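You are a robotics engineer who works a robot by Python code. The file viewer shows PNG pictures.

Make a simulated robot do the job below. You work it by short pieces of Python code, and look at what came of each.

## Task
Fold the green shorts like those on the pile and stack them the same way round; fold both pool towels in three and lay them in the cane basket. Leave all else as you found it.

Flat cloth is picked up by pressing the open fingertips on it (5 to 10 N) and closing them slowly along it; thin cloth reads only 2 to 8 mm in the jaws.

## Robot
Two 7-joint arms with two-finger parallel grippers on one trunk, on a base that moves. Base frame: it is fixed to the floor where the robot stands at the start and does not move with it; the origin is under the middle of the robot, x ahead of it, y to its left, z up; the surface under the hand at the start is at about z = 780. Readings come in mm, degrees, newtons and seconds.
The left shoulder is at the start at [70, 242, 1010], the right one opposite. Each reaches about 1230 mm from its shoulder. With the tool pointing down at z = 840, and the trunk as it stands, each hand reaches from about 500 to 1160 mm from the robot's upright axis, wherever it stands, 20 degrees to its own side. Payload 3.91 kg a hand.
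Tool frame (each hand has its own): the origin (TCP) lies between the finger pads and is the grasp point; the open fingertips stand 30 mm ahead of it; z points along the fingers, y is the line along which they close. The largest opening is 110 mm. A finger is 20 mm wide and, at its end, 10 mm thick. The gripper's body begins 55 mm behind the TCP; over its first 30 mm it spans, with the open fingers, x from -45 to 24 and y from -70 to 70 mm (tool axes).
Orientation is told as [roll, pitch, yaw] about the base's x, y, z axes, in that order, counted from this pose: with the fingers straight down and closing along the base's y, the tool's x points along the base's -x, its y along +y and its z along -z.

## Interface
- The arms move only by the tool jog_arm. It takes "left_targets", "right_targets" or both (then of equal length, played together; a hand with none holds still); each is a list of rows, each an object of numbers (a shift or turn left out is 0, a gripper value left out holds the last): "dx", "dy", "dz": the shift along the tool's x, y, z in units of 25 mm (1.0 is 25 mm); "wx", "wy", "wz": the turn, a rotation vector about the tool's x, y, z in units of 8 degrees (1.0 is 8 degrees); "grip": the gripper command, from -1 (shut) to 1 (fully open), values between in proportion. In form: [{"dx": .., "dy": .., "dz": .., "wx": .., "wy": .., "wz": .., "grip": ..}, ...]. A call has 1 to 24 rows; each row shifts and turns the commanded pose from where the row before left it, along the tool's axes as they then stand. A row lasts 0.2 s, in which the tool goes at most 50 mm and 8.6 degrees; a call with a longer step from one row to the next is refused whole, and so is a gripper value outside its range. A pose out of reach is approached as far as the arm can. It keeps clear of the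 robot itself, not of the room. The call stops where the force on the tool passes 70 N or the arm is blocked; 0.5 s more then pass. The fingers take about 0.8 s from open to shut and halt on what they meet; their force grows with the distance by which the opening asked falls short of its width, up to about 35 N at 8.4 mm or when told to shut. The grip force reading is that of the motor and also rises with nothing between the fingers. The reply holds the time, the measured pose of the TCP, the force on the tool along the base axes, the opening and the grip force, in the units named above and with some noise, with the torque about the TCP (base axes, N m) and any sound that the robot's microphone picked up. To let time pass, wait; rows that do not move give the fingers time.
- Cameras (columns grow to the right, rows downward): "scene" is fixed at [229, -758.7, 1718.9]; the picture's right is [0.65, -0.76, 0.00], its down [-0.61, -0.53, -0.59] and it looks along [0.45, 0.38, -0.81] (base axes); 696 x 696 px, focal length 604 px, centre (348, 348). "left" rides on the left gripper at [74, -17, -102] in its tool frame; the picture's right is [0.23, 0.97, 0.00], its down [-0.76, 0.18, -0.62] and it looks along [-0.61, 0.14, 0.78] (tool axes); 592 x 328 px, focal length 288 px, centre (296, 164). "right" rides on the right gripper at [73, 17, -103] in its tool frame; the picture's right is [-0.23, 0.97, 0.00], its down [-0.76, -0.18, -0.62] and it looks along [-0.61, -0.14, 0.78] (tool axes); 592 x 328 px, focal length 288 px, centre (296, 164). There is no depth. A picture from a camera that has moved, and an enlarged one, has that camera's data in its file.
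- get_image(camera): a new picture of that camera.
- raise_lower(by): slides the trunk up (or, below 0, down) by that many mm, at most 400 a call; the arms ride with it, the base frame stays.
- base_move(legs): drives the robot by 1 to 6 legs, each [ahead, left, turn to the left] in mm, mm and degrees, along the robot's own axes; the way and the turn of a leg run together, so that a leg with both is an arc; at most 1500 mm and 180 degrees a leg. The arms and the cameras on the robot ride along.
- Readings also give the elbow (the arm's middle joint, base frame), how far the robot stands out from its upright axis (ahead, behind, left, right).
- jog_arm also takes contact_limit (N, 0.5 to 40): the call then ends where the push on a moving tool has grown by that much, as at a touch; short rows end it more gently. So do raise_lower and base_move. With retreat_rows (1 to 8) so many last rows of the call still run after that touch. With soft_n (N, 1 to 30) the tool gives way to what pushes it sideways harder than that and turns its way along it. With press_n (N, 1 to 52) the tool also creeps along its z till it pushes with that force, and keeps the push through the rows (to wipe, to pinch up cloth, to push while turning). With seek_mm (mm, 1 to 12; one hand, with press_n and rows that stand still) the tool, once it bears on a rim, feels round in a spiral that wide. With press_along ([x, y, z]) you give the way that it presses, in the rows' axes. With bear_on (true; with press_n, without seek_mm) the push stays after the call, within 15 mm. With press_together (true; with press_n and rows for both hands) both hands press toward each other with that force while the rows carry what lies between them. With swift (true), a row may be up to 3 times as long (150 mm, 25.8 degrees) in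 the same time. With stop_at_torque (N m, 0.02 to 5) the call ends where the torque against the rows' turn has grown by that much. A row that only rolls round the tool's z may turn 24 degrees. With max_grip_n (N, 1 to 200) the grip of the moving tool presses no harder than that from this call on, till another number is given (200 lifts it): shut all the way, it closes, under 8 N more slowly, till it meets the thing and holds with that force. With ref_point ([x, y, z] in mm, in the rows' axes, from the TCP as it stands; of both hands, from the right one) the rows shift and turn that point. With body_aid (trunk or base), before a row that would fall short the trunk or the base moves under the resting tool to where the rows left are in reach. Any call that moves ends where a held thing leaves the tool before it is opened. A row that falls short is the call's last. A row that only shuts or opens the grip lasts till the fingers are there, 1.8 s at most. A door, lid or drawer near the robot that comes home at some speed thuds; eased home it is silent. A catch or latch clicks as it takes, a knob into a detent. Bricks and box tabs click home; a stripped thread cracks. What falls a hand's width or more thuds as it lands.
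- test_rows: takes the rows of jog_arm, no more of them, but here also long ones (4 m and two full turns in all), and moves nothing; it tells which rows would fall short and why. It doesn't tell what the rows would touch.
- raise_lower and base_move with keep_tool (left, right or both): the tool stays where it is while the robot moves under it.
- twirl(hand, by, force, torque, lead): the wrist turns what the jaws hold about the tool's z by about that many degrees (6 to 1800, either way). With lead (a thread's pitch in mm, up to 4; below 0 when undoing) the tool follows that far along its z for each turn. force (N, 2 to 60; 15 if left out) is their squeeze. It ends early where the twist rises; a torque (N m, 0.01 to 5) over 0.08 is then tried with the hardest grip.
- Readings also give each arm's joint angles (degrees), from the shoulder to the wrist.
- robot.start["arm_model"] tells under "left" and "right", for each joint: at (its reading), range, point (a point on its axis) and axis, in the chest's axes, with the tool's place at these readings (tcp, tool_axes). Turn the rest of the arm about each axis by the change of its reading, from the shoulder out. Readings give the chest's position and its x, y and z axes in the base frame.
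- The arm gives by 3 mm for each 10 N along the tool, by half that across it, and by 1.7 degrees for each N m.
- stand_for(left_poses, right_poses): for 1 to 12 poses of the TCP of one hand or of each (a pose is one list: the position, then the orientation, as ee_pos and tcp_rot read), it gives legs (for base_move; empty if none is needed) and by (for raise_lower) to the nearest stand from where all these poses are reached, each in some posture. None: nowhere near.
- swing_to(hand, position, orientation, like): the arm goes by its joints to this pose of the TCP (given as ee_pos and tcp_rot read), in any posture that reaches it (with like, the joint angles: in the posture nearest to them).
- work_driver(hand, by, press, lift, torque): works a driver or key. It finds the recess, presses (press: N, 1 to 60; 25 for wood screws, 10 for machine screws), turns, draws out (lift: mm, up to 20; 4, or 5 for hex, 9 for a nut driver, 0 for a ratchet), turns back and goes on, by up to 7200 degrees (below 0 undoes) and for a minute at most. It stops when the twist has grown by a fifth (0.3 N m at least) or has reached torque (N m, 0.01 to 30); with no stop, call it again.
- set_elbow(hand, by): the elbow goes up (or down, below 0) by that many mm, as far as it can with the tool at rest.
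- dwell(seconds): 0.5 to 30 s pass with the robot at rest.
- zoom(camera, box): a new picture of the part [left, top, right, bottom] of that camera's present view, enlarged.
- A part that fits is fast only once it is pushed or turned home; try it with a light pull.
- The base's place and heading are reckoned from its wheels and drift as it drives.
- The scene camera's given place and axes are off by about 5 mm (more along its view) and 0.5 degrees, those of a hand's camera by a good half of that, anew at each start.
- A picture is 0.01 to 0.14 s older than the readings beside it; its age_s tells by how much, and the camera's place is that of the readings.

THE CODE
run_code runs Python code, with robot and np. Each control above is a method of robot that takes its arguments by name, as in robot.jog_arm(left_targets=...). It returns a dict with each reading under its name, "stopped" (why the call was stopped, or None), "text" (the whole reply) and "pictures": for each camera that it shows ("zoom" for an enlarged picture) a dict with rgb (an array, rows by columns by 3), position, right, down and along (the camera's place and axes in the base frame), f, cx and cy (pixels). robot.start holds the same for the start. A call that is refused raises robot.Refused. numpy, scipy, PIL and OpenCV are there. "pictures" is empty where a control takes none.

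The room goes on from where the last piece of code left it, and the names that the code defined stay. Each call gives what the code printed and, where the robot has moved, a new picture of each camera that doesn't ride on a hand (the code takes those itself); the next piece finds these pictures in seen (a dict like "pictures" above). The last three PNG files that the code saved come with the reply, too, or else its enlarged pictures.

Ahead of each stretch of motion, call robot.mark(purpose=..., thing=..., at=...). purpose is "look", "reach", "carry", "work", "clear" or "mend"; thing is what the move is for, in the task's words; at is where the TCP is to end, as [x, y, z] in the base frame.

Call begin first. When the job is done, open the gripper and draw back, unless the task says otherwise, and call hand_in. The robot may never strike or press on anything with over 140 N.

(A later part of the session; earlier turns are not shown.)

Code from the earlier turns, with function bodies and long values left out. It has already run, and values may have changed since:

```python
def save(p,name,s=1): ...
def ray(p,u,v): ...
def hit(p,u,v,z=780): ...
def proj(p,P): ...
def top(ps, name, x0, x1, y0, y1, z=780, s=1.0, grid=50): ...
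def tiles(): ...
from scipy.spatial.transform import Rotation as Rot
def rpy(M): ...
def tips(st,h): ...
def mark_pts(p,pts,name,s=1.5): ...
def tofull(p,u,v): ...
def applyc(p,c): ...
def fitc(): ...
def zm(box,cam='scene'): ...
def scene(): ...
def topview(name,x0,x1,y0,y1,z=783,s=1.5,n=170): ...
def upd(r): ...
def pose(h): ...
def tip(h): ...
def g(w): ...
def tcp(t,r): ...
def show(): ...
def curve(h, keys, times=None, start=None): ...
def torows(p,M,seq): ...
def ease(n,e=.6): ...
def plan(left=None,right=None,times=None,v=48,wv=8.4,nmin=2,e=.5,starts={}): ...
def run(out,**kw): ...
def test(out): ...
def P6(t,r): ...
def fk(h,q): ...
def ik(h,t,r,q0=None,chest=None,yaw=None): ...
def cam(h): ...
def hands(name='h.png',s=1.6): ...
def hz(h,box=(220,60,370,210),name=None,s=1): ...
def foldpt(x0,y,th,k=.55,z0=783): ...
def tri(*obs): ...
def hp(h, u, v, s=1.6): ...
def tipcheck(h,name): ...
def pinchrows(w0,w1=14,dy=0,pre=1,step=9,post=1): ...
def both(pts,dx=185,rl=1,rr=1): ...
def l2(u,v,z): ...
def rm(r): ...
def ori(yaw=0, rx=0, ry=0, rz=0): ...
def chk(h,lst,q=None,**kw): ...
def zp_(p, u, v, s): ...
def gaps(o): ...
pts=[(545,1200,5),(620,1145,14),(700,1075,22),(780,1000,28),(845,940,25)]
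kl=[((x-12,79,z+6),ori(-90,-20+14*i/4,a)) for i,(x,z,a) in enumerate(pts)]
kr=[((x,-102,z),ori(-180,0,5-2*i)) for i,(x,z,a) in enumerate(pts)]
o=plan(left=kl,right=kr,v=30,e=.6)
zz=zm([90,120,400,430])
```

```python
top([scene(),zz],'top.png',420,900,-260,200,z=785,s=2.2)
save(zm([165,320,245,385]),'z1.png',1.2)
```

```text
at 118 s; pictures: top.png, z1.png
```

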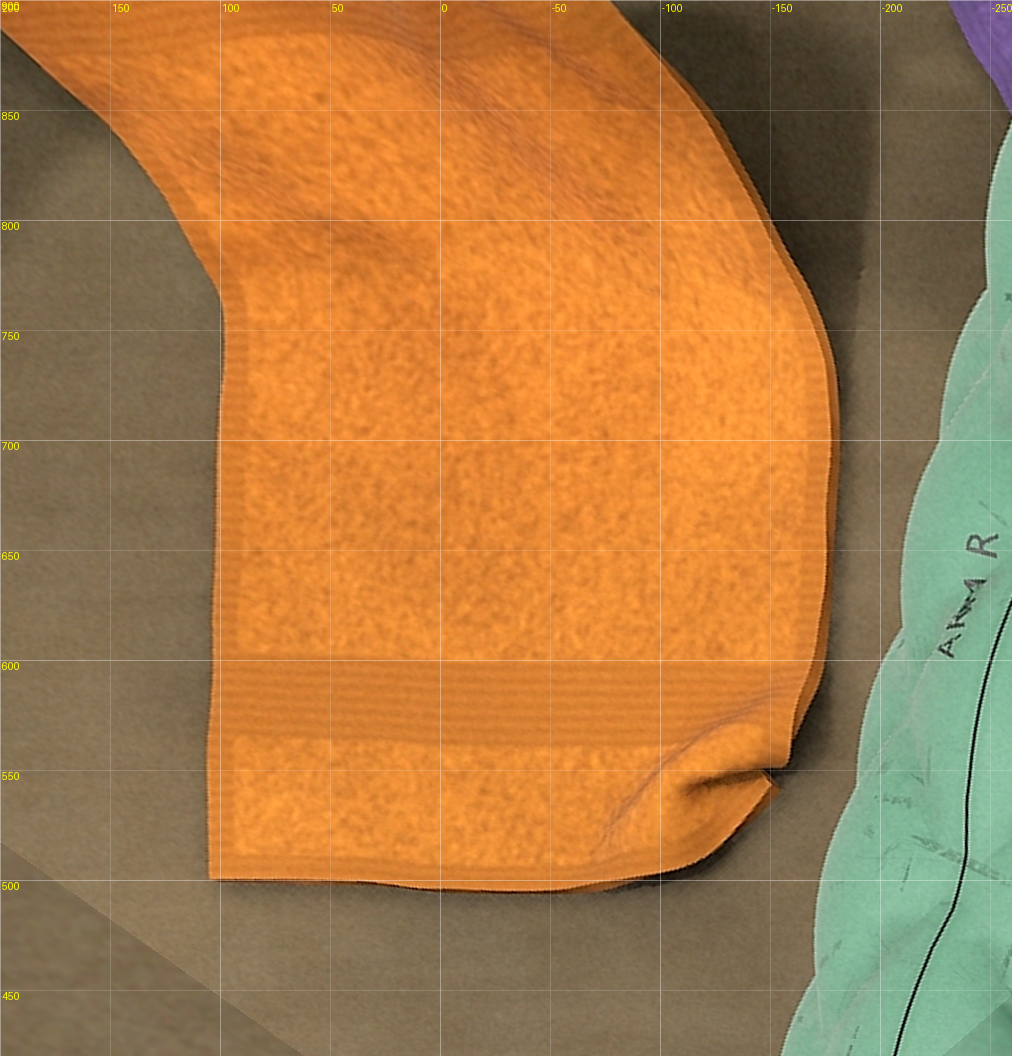

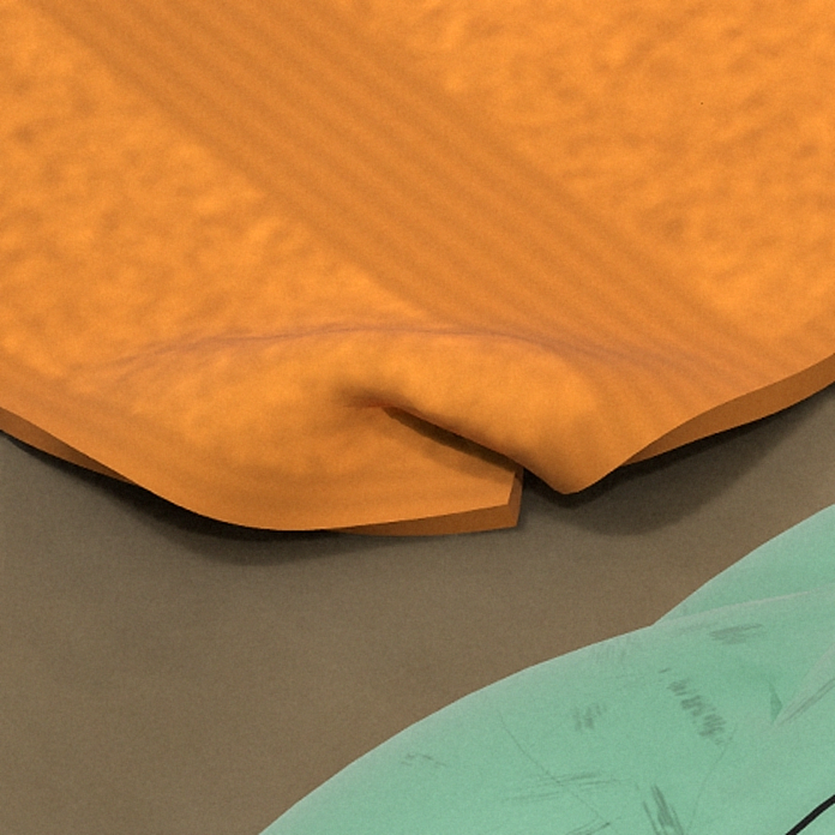

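```python
def onplane(p,u,v,ax,val):
    a,b=ray(p,u,v);return a+b*(val-a[ax])/b[ax]
E=[onplane(zz,u/1.5,v/1.5,1,y) for u,v,y in[(74,624,105),(204,534,103),(330,445,100),(412,392,99),(438,342,98),(450,290,98),(450,205,97),(457,150,96)]]
print(np.round(E),np.linalg.norm(np.diff(E,axis=0),axis=1).sum())
robot.mark(purpose='work',thing='orange pool towel',at=[925,-108,950])
o=plan(left=[((915,79,926),ori(-90,-6,8))],right=[((926,-108,918),ori(-180,0,-8))],v=20);test(o)
run(o);show()
zz=zm([110,120,400,410]);save(zz,'z1.png',1.5)
top([scene(),zz],'top.png',480,960,-260,200,z=785,s=2)
```

```text
[[501. 105. 783.]
 [596. 103. 784.]
 [695. 100. 788.]
 [762.  99. 785.]
 [789.  98. 810.]
 [807.  98. 842.]
 [819.  97. 902.]
 [832.  96. 936.]] 431.8730172729057
6 rows: every row is in reach
t 119.8 stopped None
left tip [914.9  78.7 926.7] rot [-8.4, -6.3, -89.2] F [0.2, -0.1, -0.1] w 2.9 gf 35.3 q [75.9, 47.2, -77.3, 83.7, 89.9, -93.2, -50.3] el [522.0, 386.0, 1151.0]
right tip [ 925.6 -107.6  917.8] rot [0.1, 8.1, -180.0] F [-0.3, 0.1, -0.1] w 4.7 gf 35.2 q [86.0, 9.4, -94.3, 75.1, -100.4, 80.1, 63.2] el [616.0, -532.0, 1199.0]
at 120 s; pictures: scene, z1.png, top.png
```

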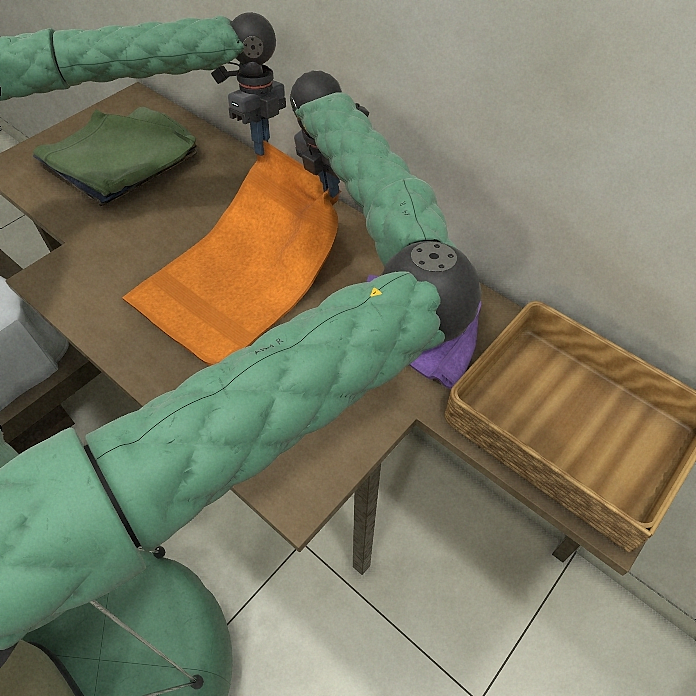

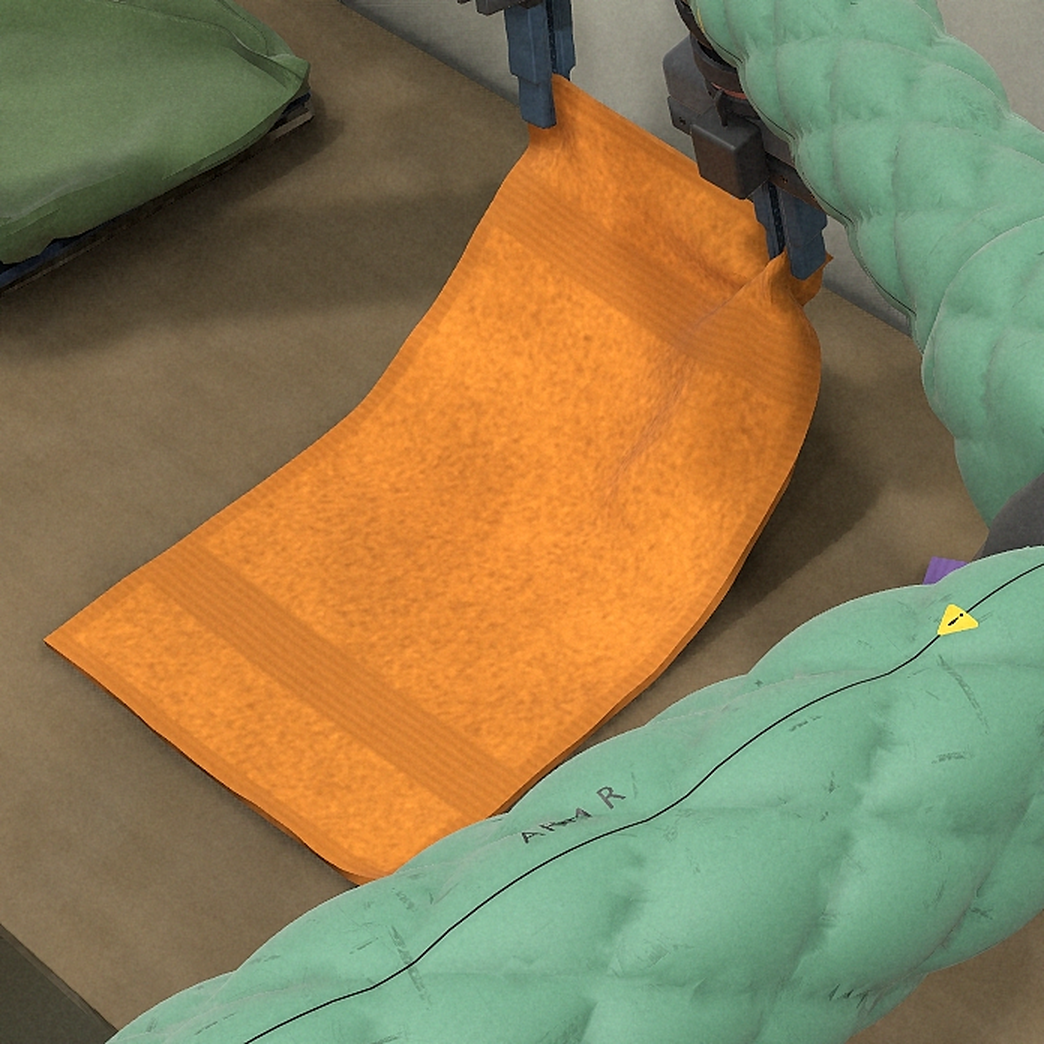

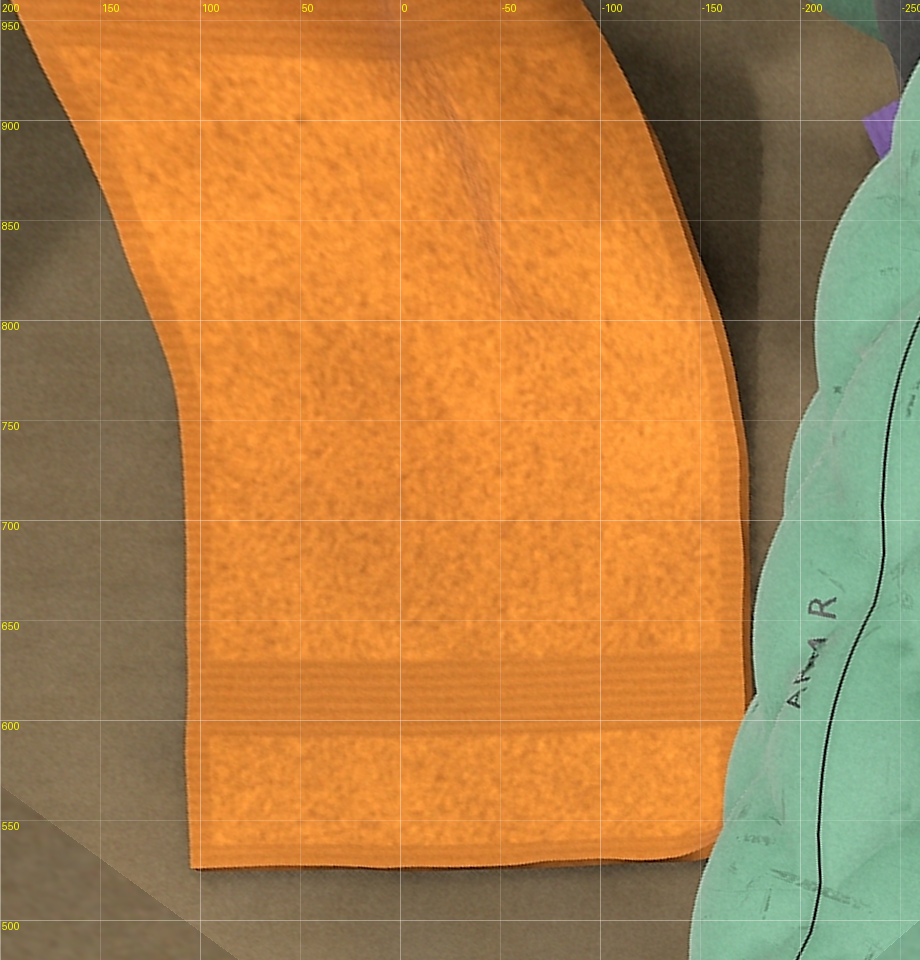

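```python
robot.mark(purpose='work',thing='orange pool towel',at=[712,-106,838])
kl=[((860,80,935),ori(-90,-6,-3)),((800,81,905),ori(-90,-5,-20)),((750,83,855),ori(-90,-4,-38)),((716,85,815),ori(-90,-3,-50))]
kr=[((872,-106,930),ori(-180,0,-22)),((815,-104,905),ori(-180,0,-40)),((770,-102,860),ori(-180,0,-57)),((738,-100,826),ori(-180,0,-68))]
o=plan(left=kl,right=kr,v=28,times=[1,2,3,3.9]);gaps(o);test(o)
run(o);show()
zz=zm([110,130,390,410]);save(zz,'z1.png',1.5)
pl,pr=hands()
```

```text
[187. 187. 187. 187. 186. 186. 186. 186. 186. 186. 186. 186. 186. 187.
 187.]
15 rows: every row is in reach
t 123.3 stopped None
left tip [716.2  85.3 813. ] rot [50.5, -1.8, -92.2] F [0.6, 0.1, -0.5] w 2.9 gf 35.1 q [50.9, 69.6, -83.8, 129.7, 6.6, -60.6, -3.2] el [322.0, 521.0, 1100.9]
right tip [ 738.6 -100.7  826.6] rot [-0.4, 67.6, 179.5] F [-0.8, -0.5, 0.9] w 4.7 gf 35.1 q [95.2, -0.1, -134.3, 111.7, -163.6, 89.5, 137.3] el [624.0, -453.0, 1261.0]
at 123 s; pictures: scene, z1.png, h.png
```

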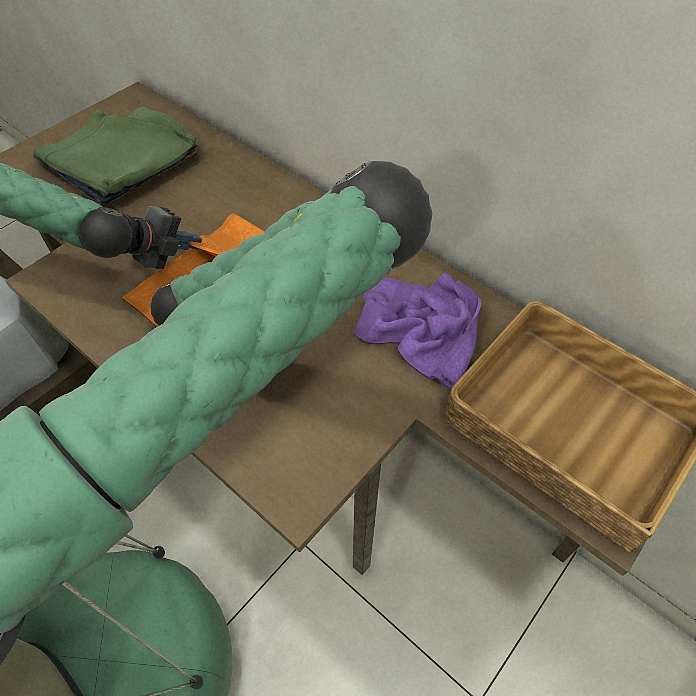

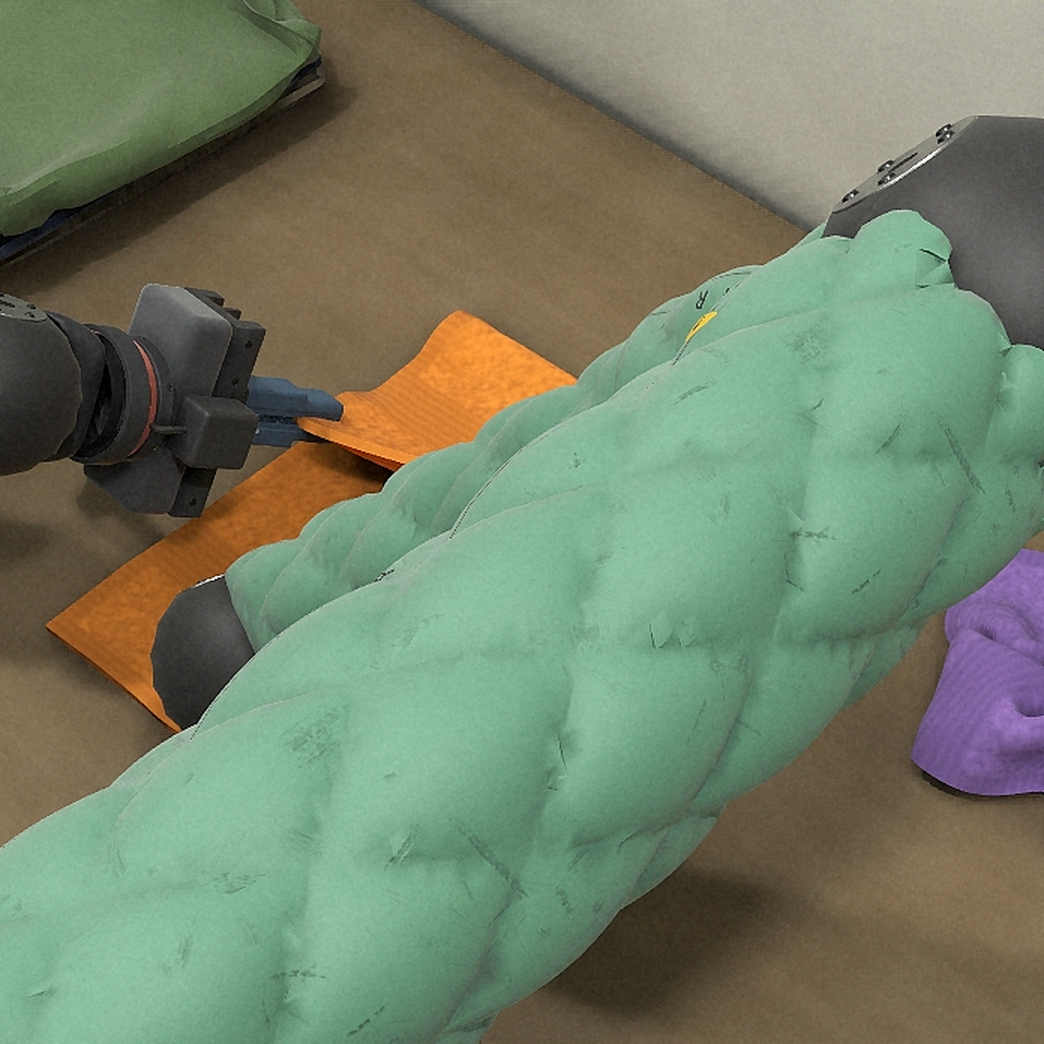

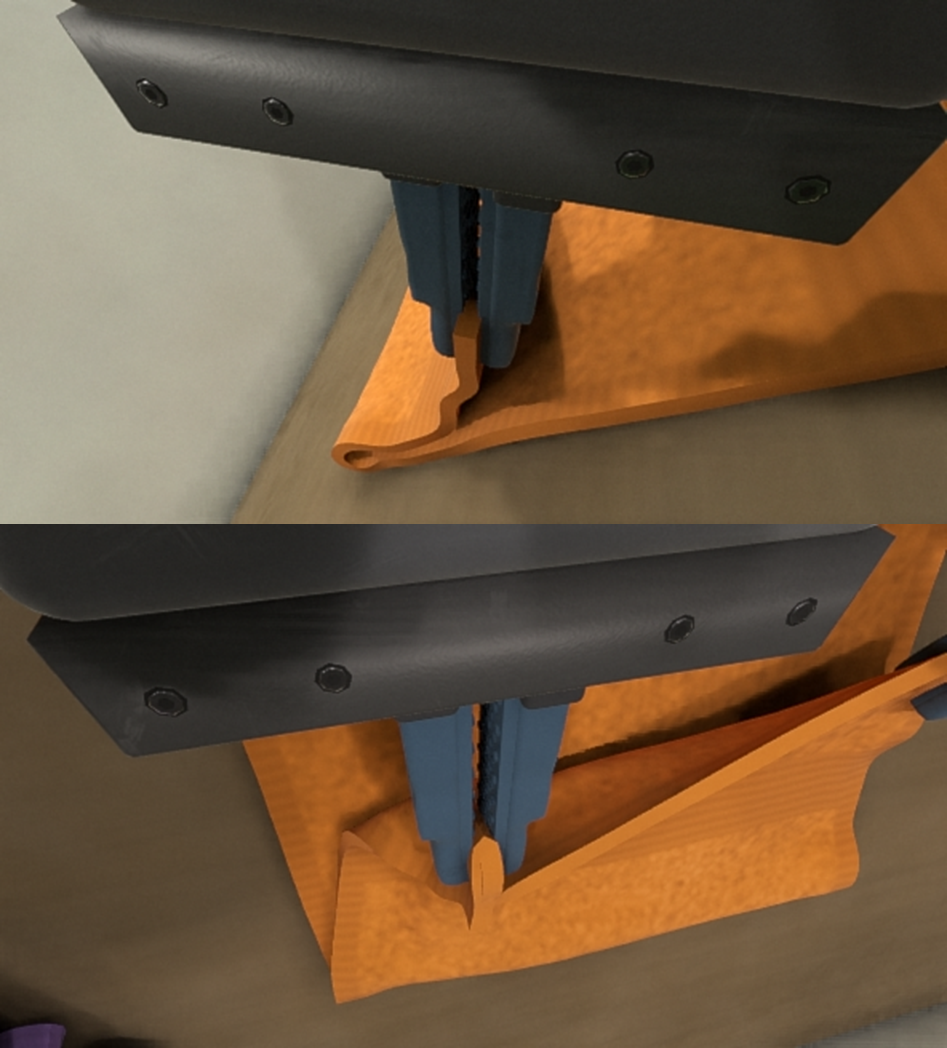

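```python
top([pr],'tr.png',600,900,-230,160,z=790,s=2.8,grid=20)
print('crease left',tri((pl,*hp('left',333,454)),(pr,*hp('right',857,882))),tri((pl,*hp('left',336,446)),(zz,458/1.5,311/1.5)))
print('crease right',hit(pr,*hp('right',337,1002),790))
```

```text
crease left (array([827. , 106.5, 802. ]), [0.2, 0.2]) (array([829.8, 102.6, 802. ]), [0.8, 0.8])
crease right [ 837.10836066 -168.40876054  790.        ]
at 123 s; pictures: tr.png
```

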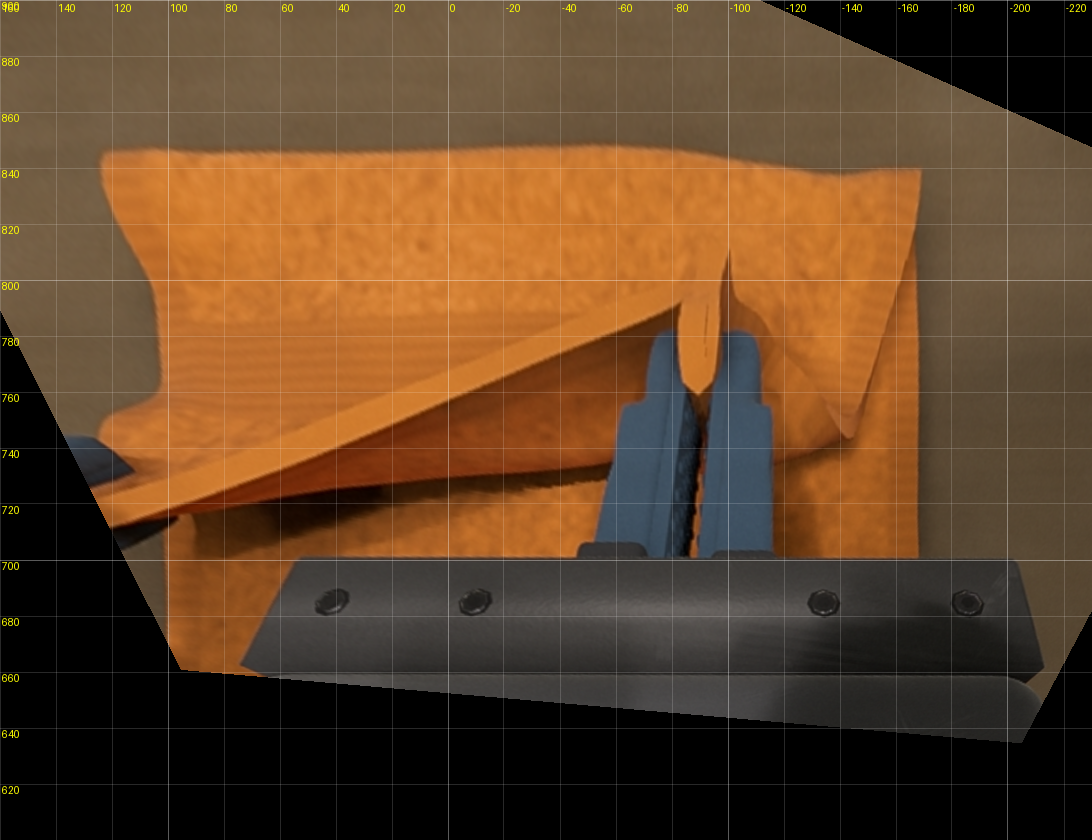

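```python
robot.mark(purpose='work',thing='orange pool towel',at=[678,-102,833])
o=plan(left=[((714,85,809),ori(-90,-3,-50))],right=[((706,-101,822),ori(-180,0,-68))],v=16)
test(o);o['left']+=[{'grip':g(30)}];o['right']+=[{'grip':g(70)}]
run(o)
robot.mark(purpose='reach',thing='orange pool towel',at=[565,-150,850])
kl=[((672,88,842),ori(-90,-3,-48),30),((610,88,870),ori(-90,0,-25),52),((565,88,830),ori(-90),52)]
kr=[((662,-104,850),ori(-180,0,-62),70),((610,-130,880),ori(-135,0,-28),52),((565,-150,830),ori(-90),52)]
o=plan(left=kl,right=kr,times=[.15,.6,1],v=40);test(o);run(o);show()
zz=zm([110,130,390,410]);save(zz,'z1.png',1.5)
pl,pr=hands()
```

```text
3 rows: every row is in reach
20 rows: every row is in reach
t 130.3 stopped None
left tip [565.5  87.2 830. ] rot [0.1, 0.2, -90.3] F [0.3, 0.0, -0.5] w 51.8 gf 0.0 q [59.7, 70.7, -81.4, 133.5, 68.2, -82.5, -22.9] el [333.0, 524.0, 1136.0]
right tip [ 564.9 -149.8  829.1] rot [0.0, 0.4, -90.3] F [0.0, 0.1, 0.8] w 51.8 gf 0.0 q [108.5, 8.1, -130.7, 120.1, -92.5, 48.0, 12.9] el [598.0, -527.0, 1386.0]
at 130 s; pictures: scene, z1.png, h.png
```

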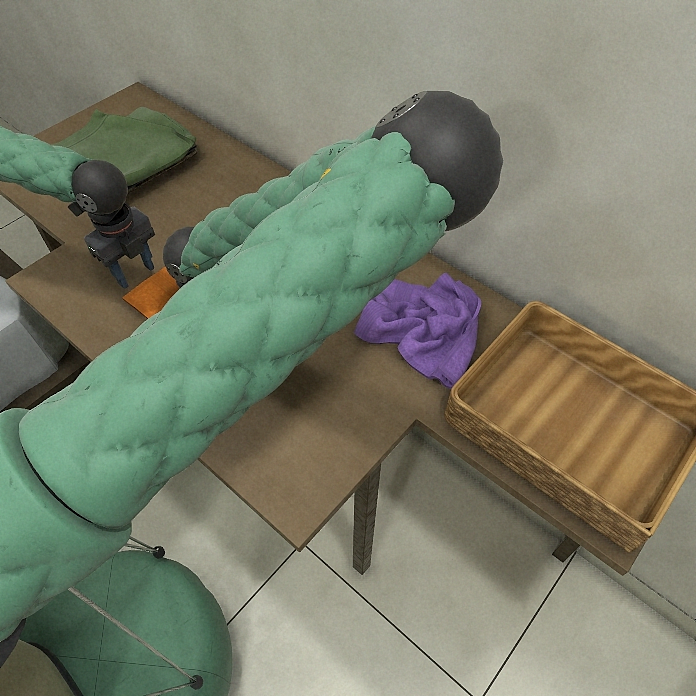

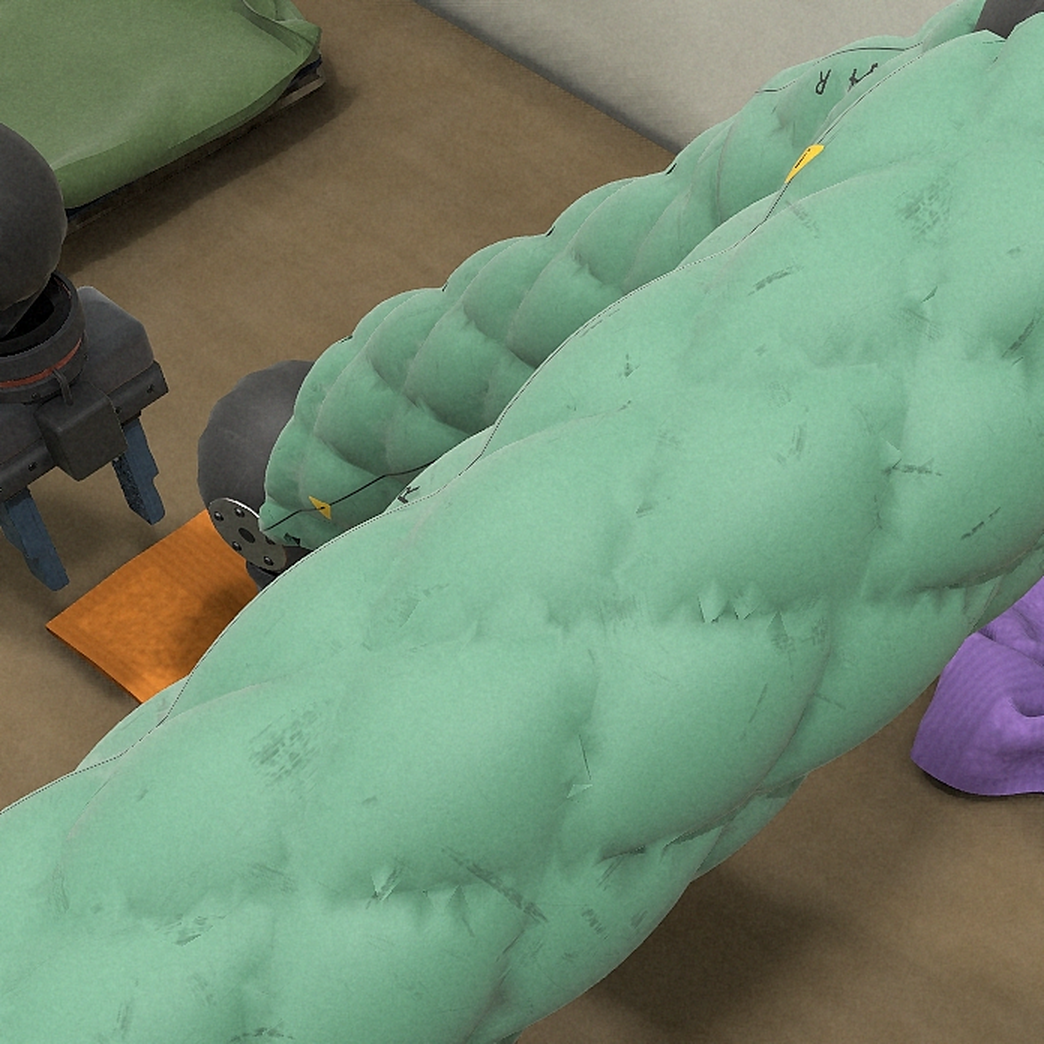

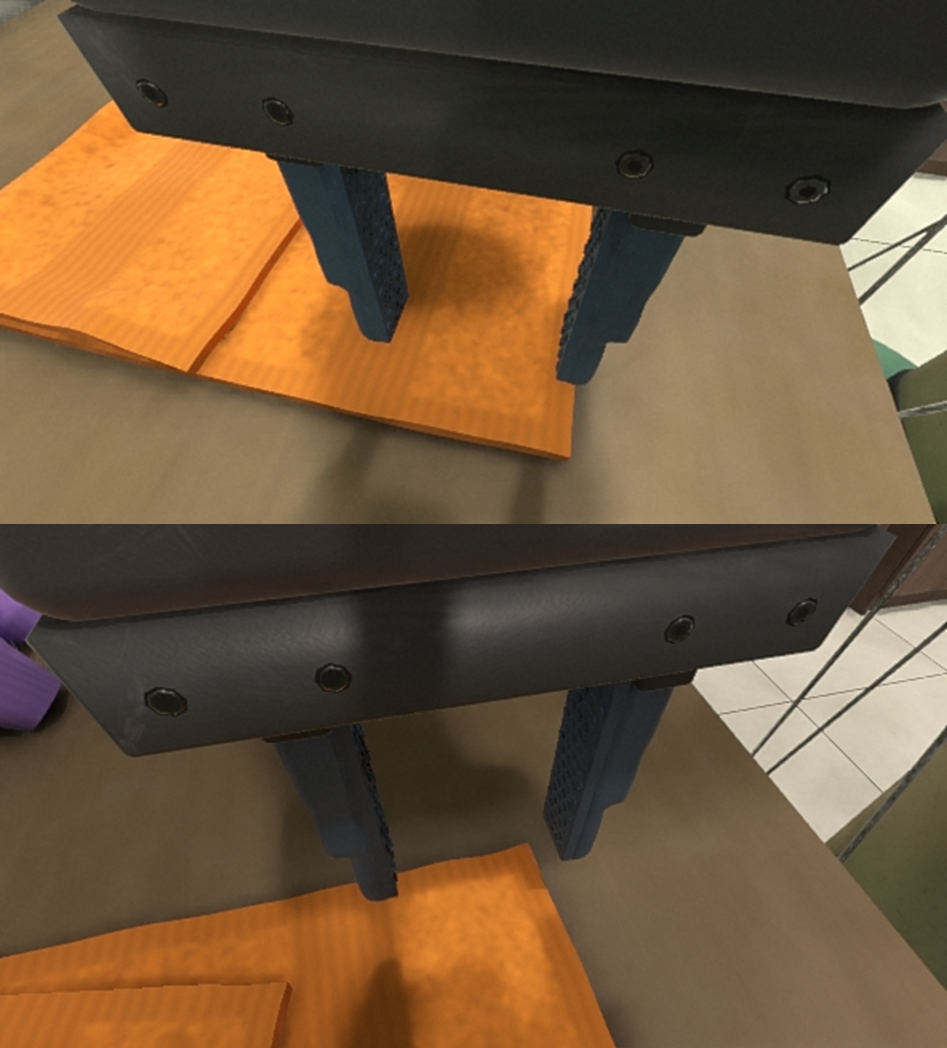

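```python
print('flap L',hit(pl,*hp('left',190,370),791).round(),hit(pl,*hp('left',298,222),791).round(),'flap R',hit(pr,*hp('right',287,983),791).round())
print('near L',hit(pl,*hp('left',569,456),785).round(),'near R',hit(pr,*hp('right',528,844),785).round(),hit(pr,*hp('right',612,1045),785).round(),'R edge',hit(pr,*hp('right',2,958),785).round())
```

```text
flap L [679. 107. 791.] [674.  21. 791.] flap R [ 636. -137.  791.]
near L [526. 104. 785.] near R [ 534. -175.  785.] [530. -93. 785.] R edge [ 743. -174.  785.]
at 130 s; pictures: none, as the robot has not moved
```

```python
top([pr],'tr.png',500,860,-230,160,z=790,s=2.5,grid=20)
top([pl],'tl.png',500,860,-230,160,z=790,s=2.5,grid=20)
pz=hz('right',(380,0,592,120),s=2)
```

```text
at 130 s; pictures: tr.png, tl.png, hz_right.png
```

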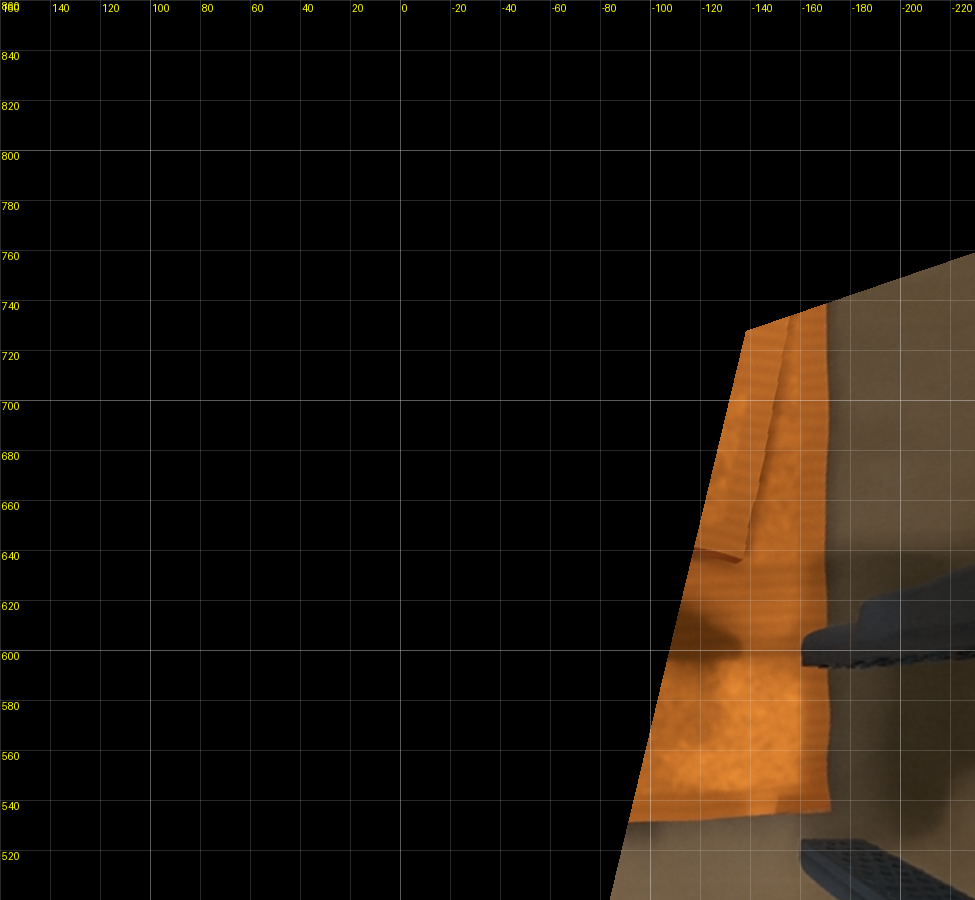

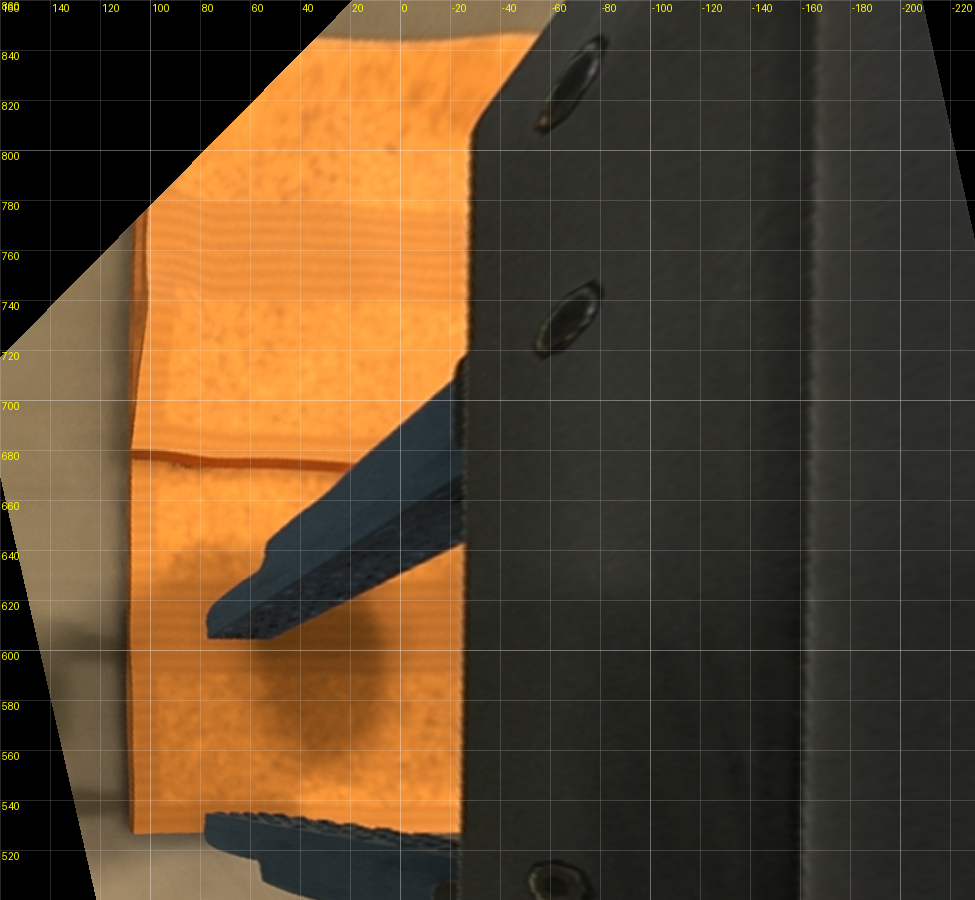

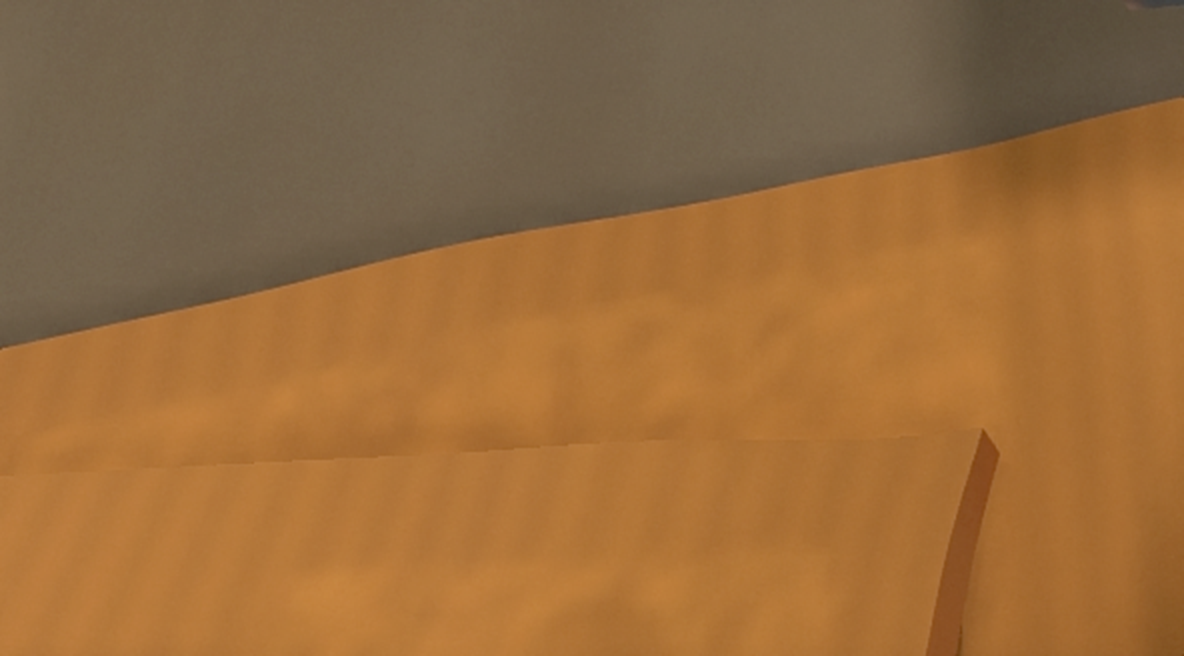

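```python
robot.mark(purpose='mend',thing='orange pool towel',at=[661,-125,840])
o=plan(right=[((661,-125,815),ori(-101),50)],v=30);test(o);run(o);show()
pl,pr=hands()
top([pr],'tr.png',580,860,-230,0,z=790,s=3,grid=20)
```

```text
5 rows: every row is in reach
t 131.8 stopped None
left tip [565.4  87.2 830.2] rot [0.1, 0.2, -90.3] F [0.4, 0.1, -0.6] w 51.8 gf 0.0 q [59.7, 70.7, -81.4, 133.6, 68.2, -82.5, -22.9] el [333.0, 524.0, 1136.0]
right tip [ 660.9 -125.1  815.3] rot [-0.1, 0.0, -100.7] F [0.4, -0.2, 0.2] w 51.8 gf 0.1 q [105.1, 6.9, -129.2, 106.8, -84.8, 50.3, 9.9] el [607.0, -515.0, 1356.0]
at 132 s; pictures: scene, h.png, tr.png
```

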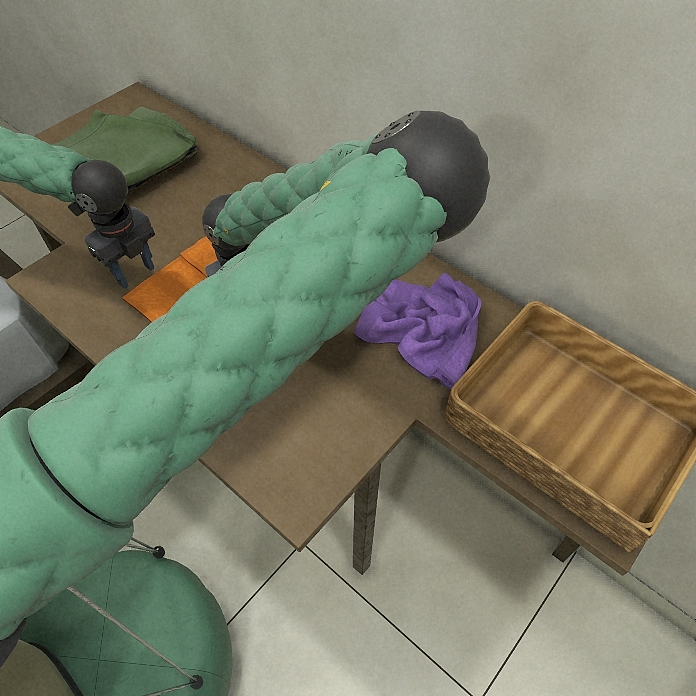

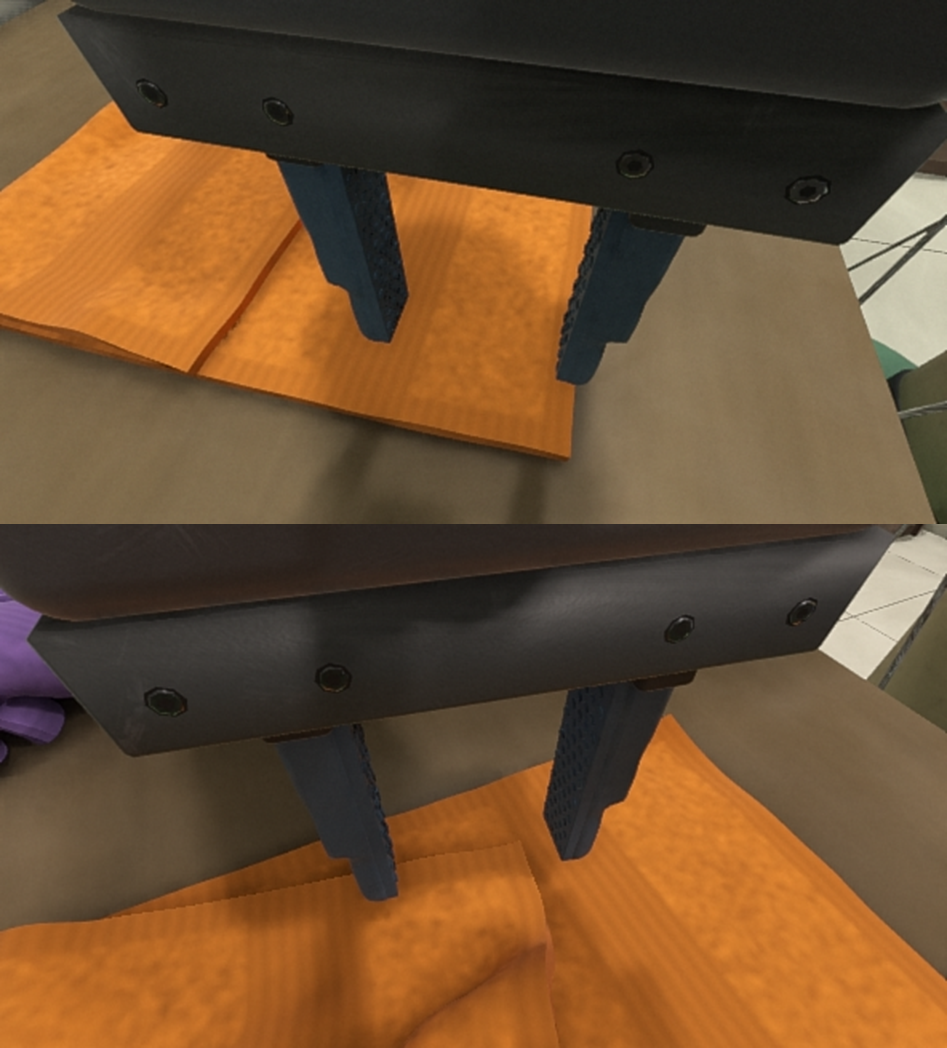

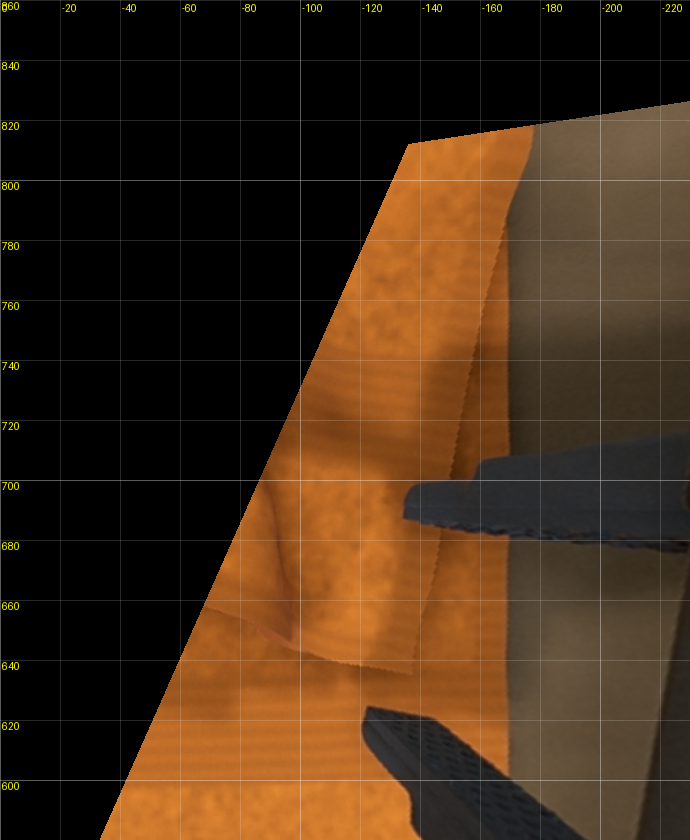

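```python
robot.mark(purpose='mend',thing='orange pool towel',at=[678,-127,818])
o=plan(right=[((659,-124,800),ori(-101),52)],nmin=1,v=20);o['right']+=[{}]*6+pinchrows(52,16,dy=20,pre=1,step=7.5)
run(o,press_n=6);show()
pz=hz('right',(200,20,420,190),s=2)
```

```text
t 136.1 stopped None
left tip [565.7  87.3 830. ] rot [0.1, 0.2, -90.3] F [0.2, 0.1, -0.5] w 51.8 gf 0.1 q [59.7, 70.7, -81.4, 133.6, 68.2, -82.5, -22.9] el [334.0, 524.0, 1136.0]
right tip [ 678.7 -127.3  786.2] rot [0.4, -0.3, -101.2] F [0.1, 0.0, 4.5] w 4.3 gf 34.6 q [102.5, 6.3, -130.2, 103.5, -86.2, 50.0, 9.1] el [613.0, -510.0, 1332.0]
at 136 s; pictures: scene, hz_right.png
```

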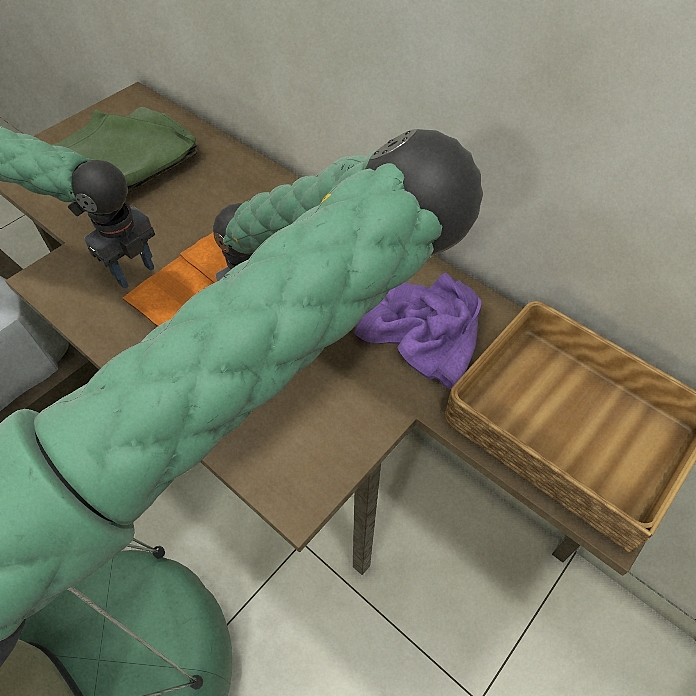

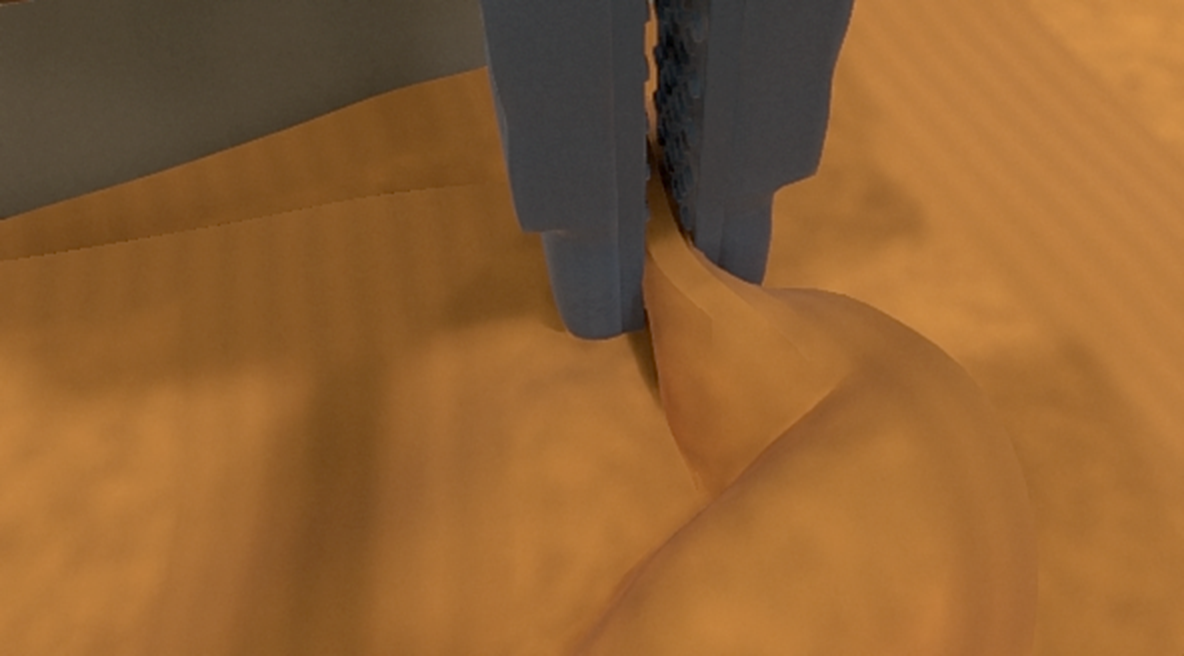

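```python
robot.mark(purpose='mend',thing='orange pool towel',at=[712,-157,826])
o=plan(right=[((700,-138,825),ori(-97)),((765,-154,852),ori(-91,0,-8)),((748,-157,826),ori(-90,0,-20)),((724,-157,799),ori(-90,0,-28))],v=22,e=.4)
test(o);run(o);show()
pr=cam('right');top([pr],'tr.png',580,880,-230,0,z=790,s=3,grid=20)
hands()
```

```text
16 rows: every row is in reach
t 139.7 stopped None
left tip [565.7  87.2 830.3] rot [0.1, 0.2, -90.3] F [0.7, 0.2, -0.4] w 51.8 gf 0.1 q [59.7, 70.8, -81.4, 133.6, 68.2, -82.4, -23.0] el [333.0, 525.0, 1136.0]
right tip [ 724.1 -157.3  797.9] rot [27.7, 0.3, -89.8] F [-0.6, -0.3, 0.8] w 4.3 gf 35.4 q [98.1, 12.5, -127.0, 111.5, -128.5, 60.7, 22.4] el [608.0, -567.0, 1292.0]
at 140 s; pictures: scene, tr.png, h.png
```

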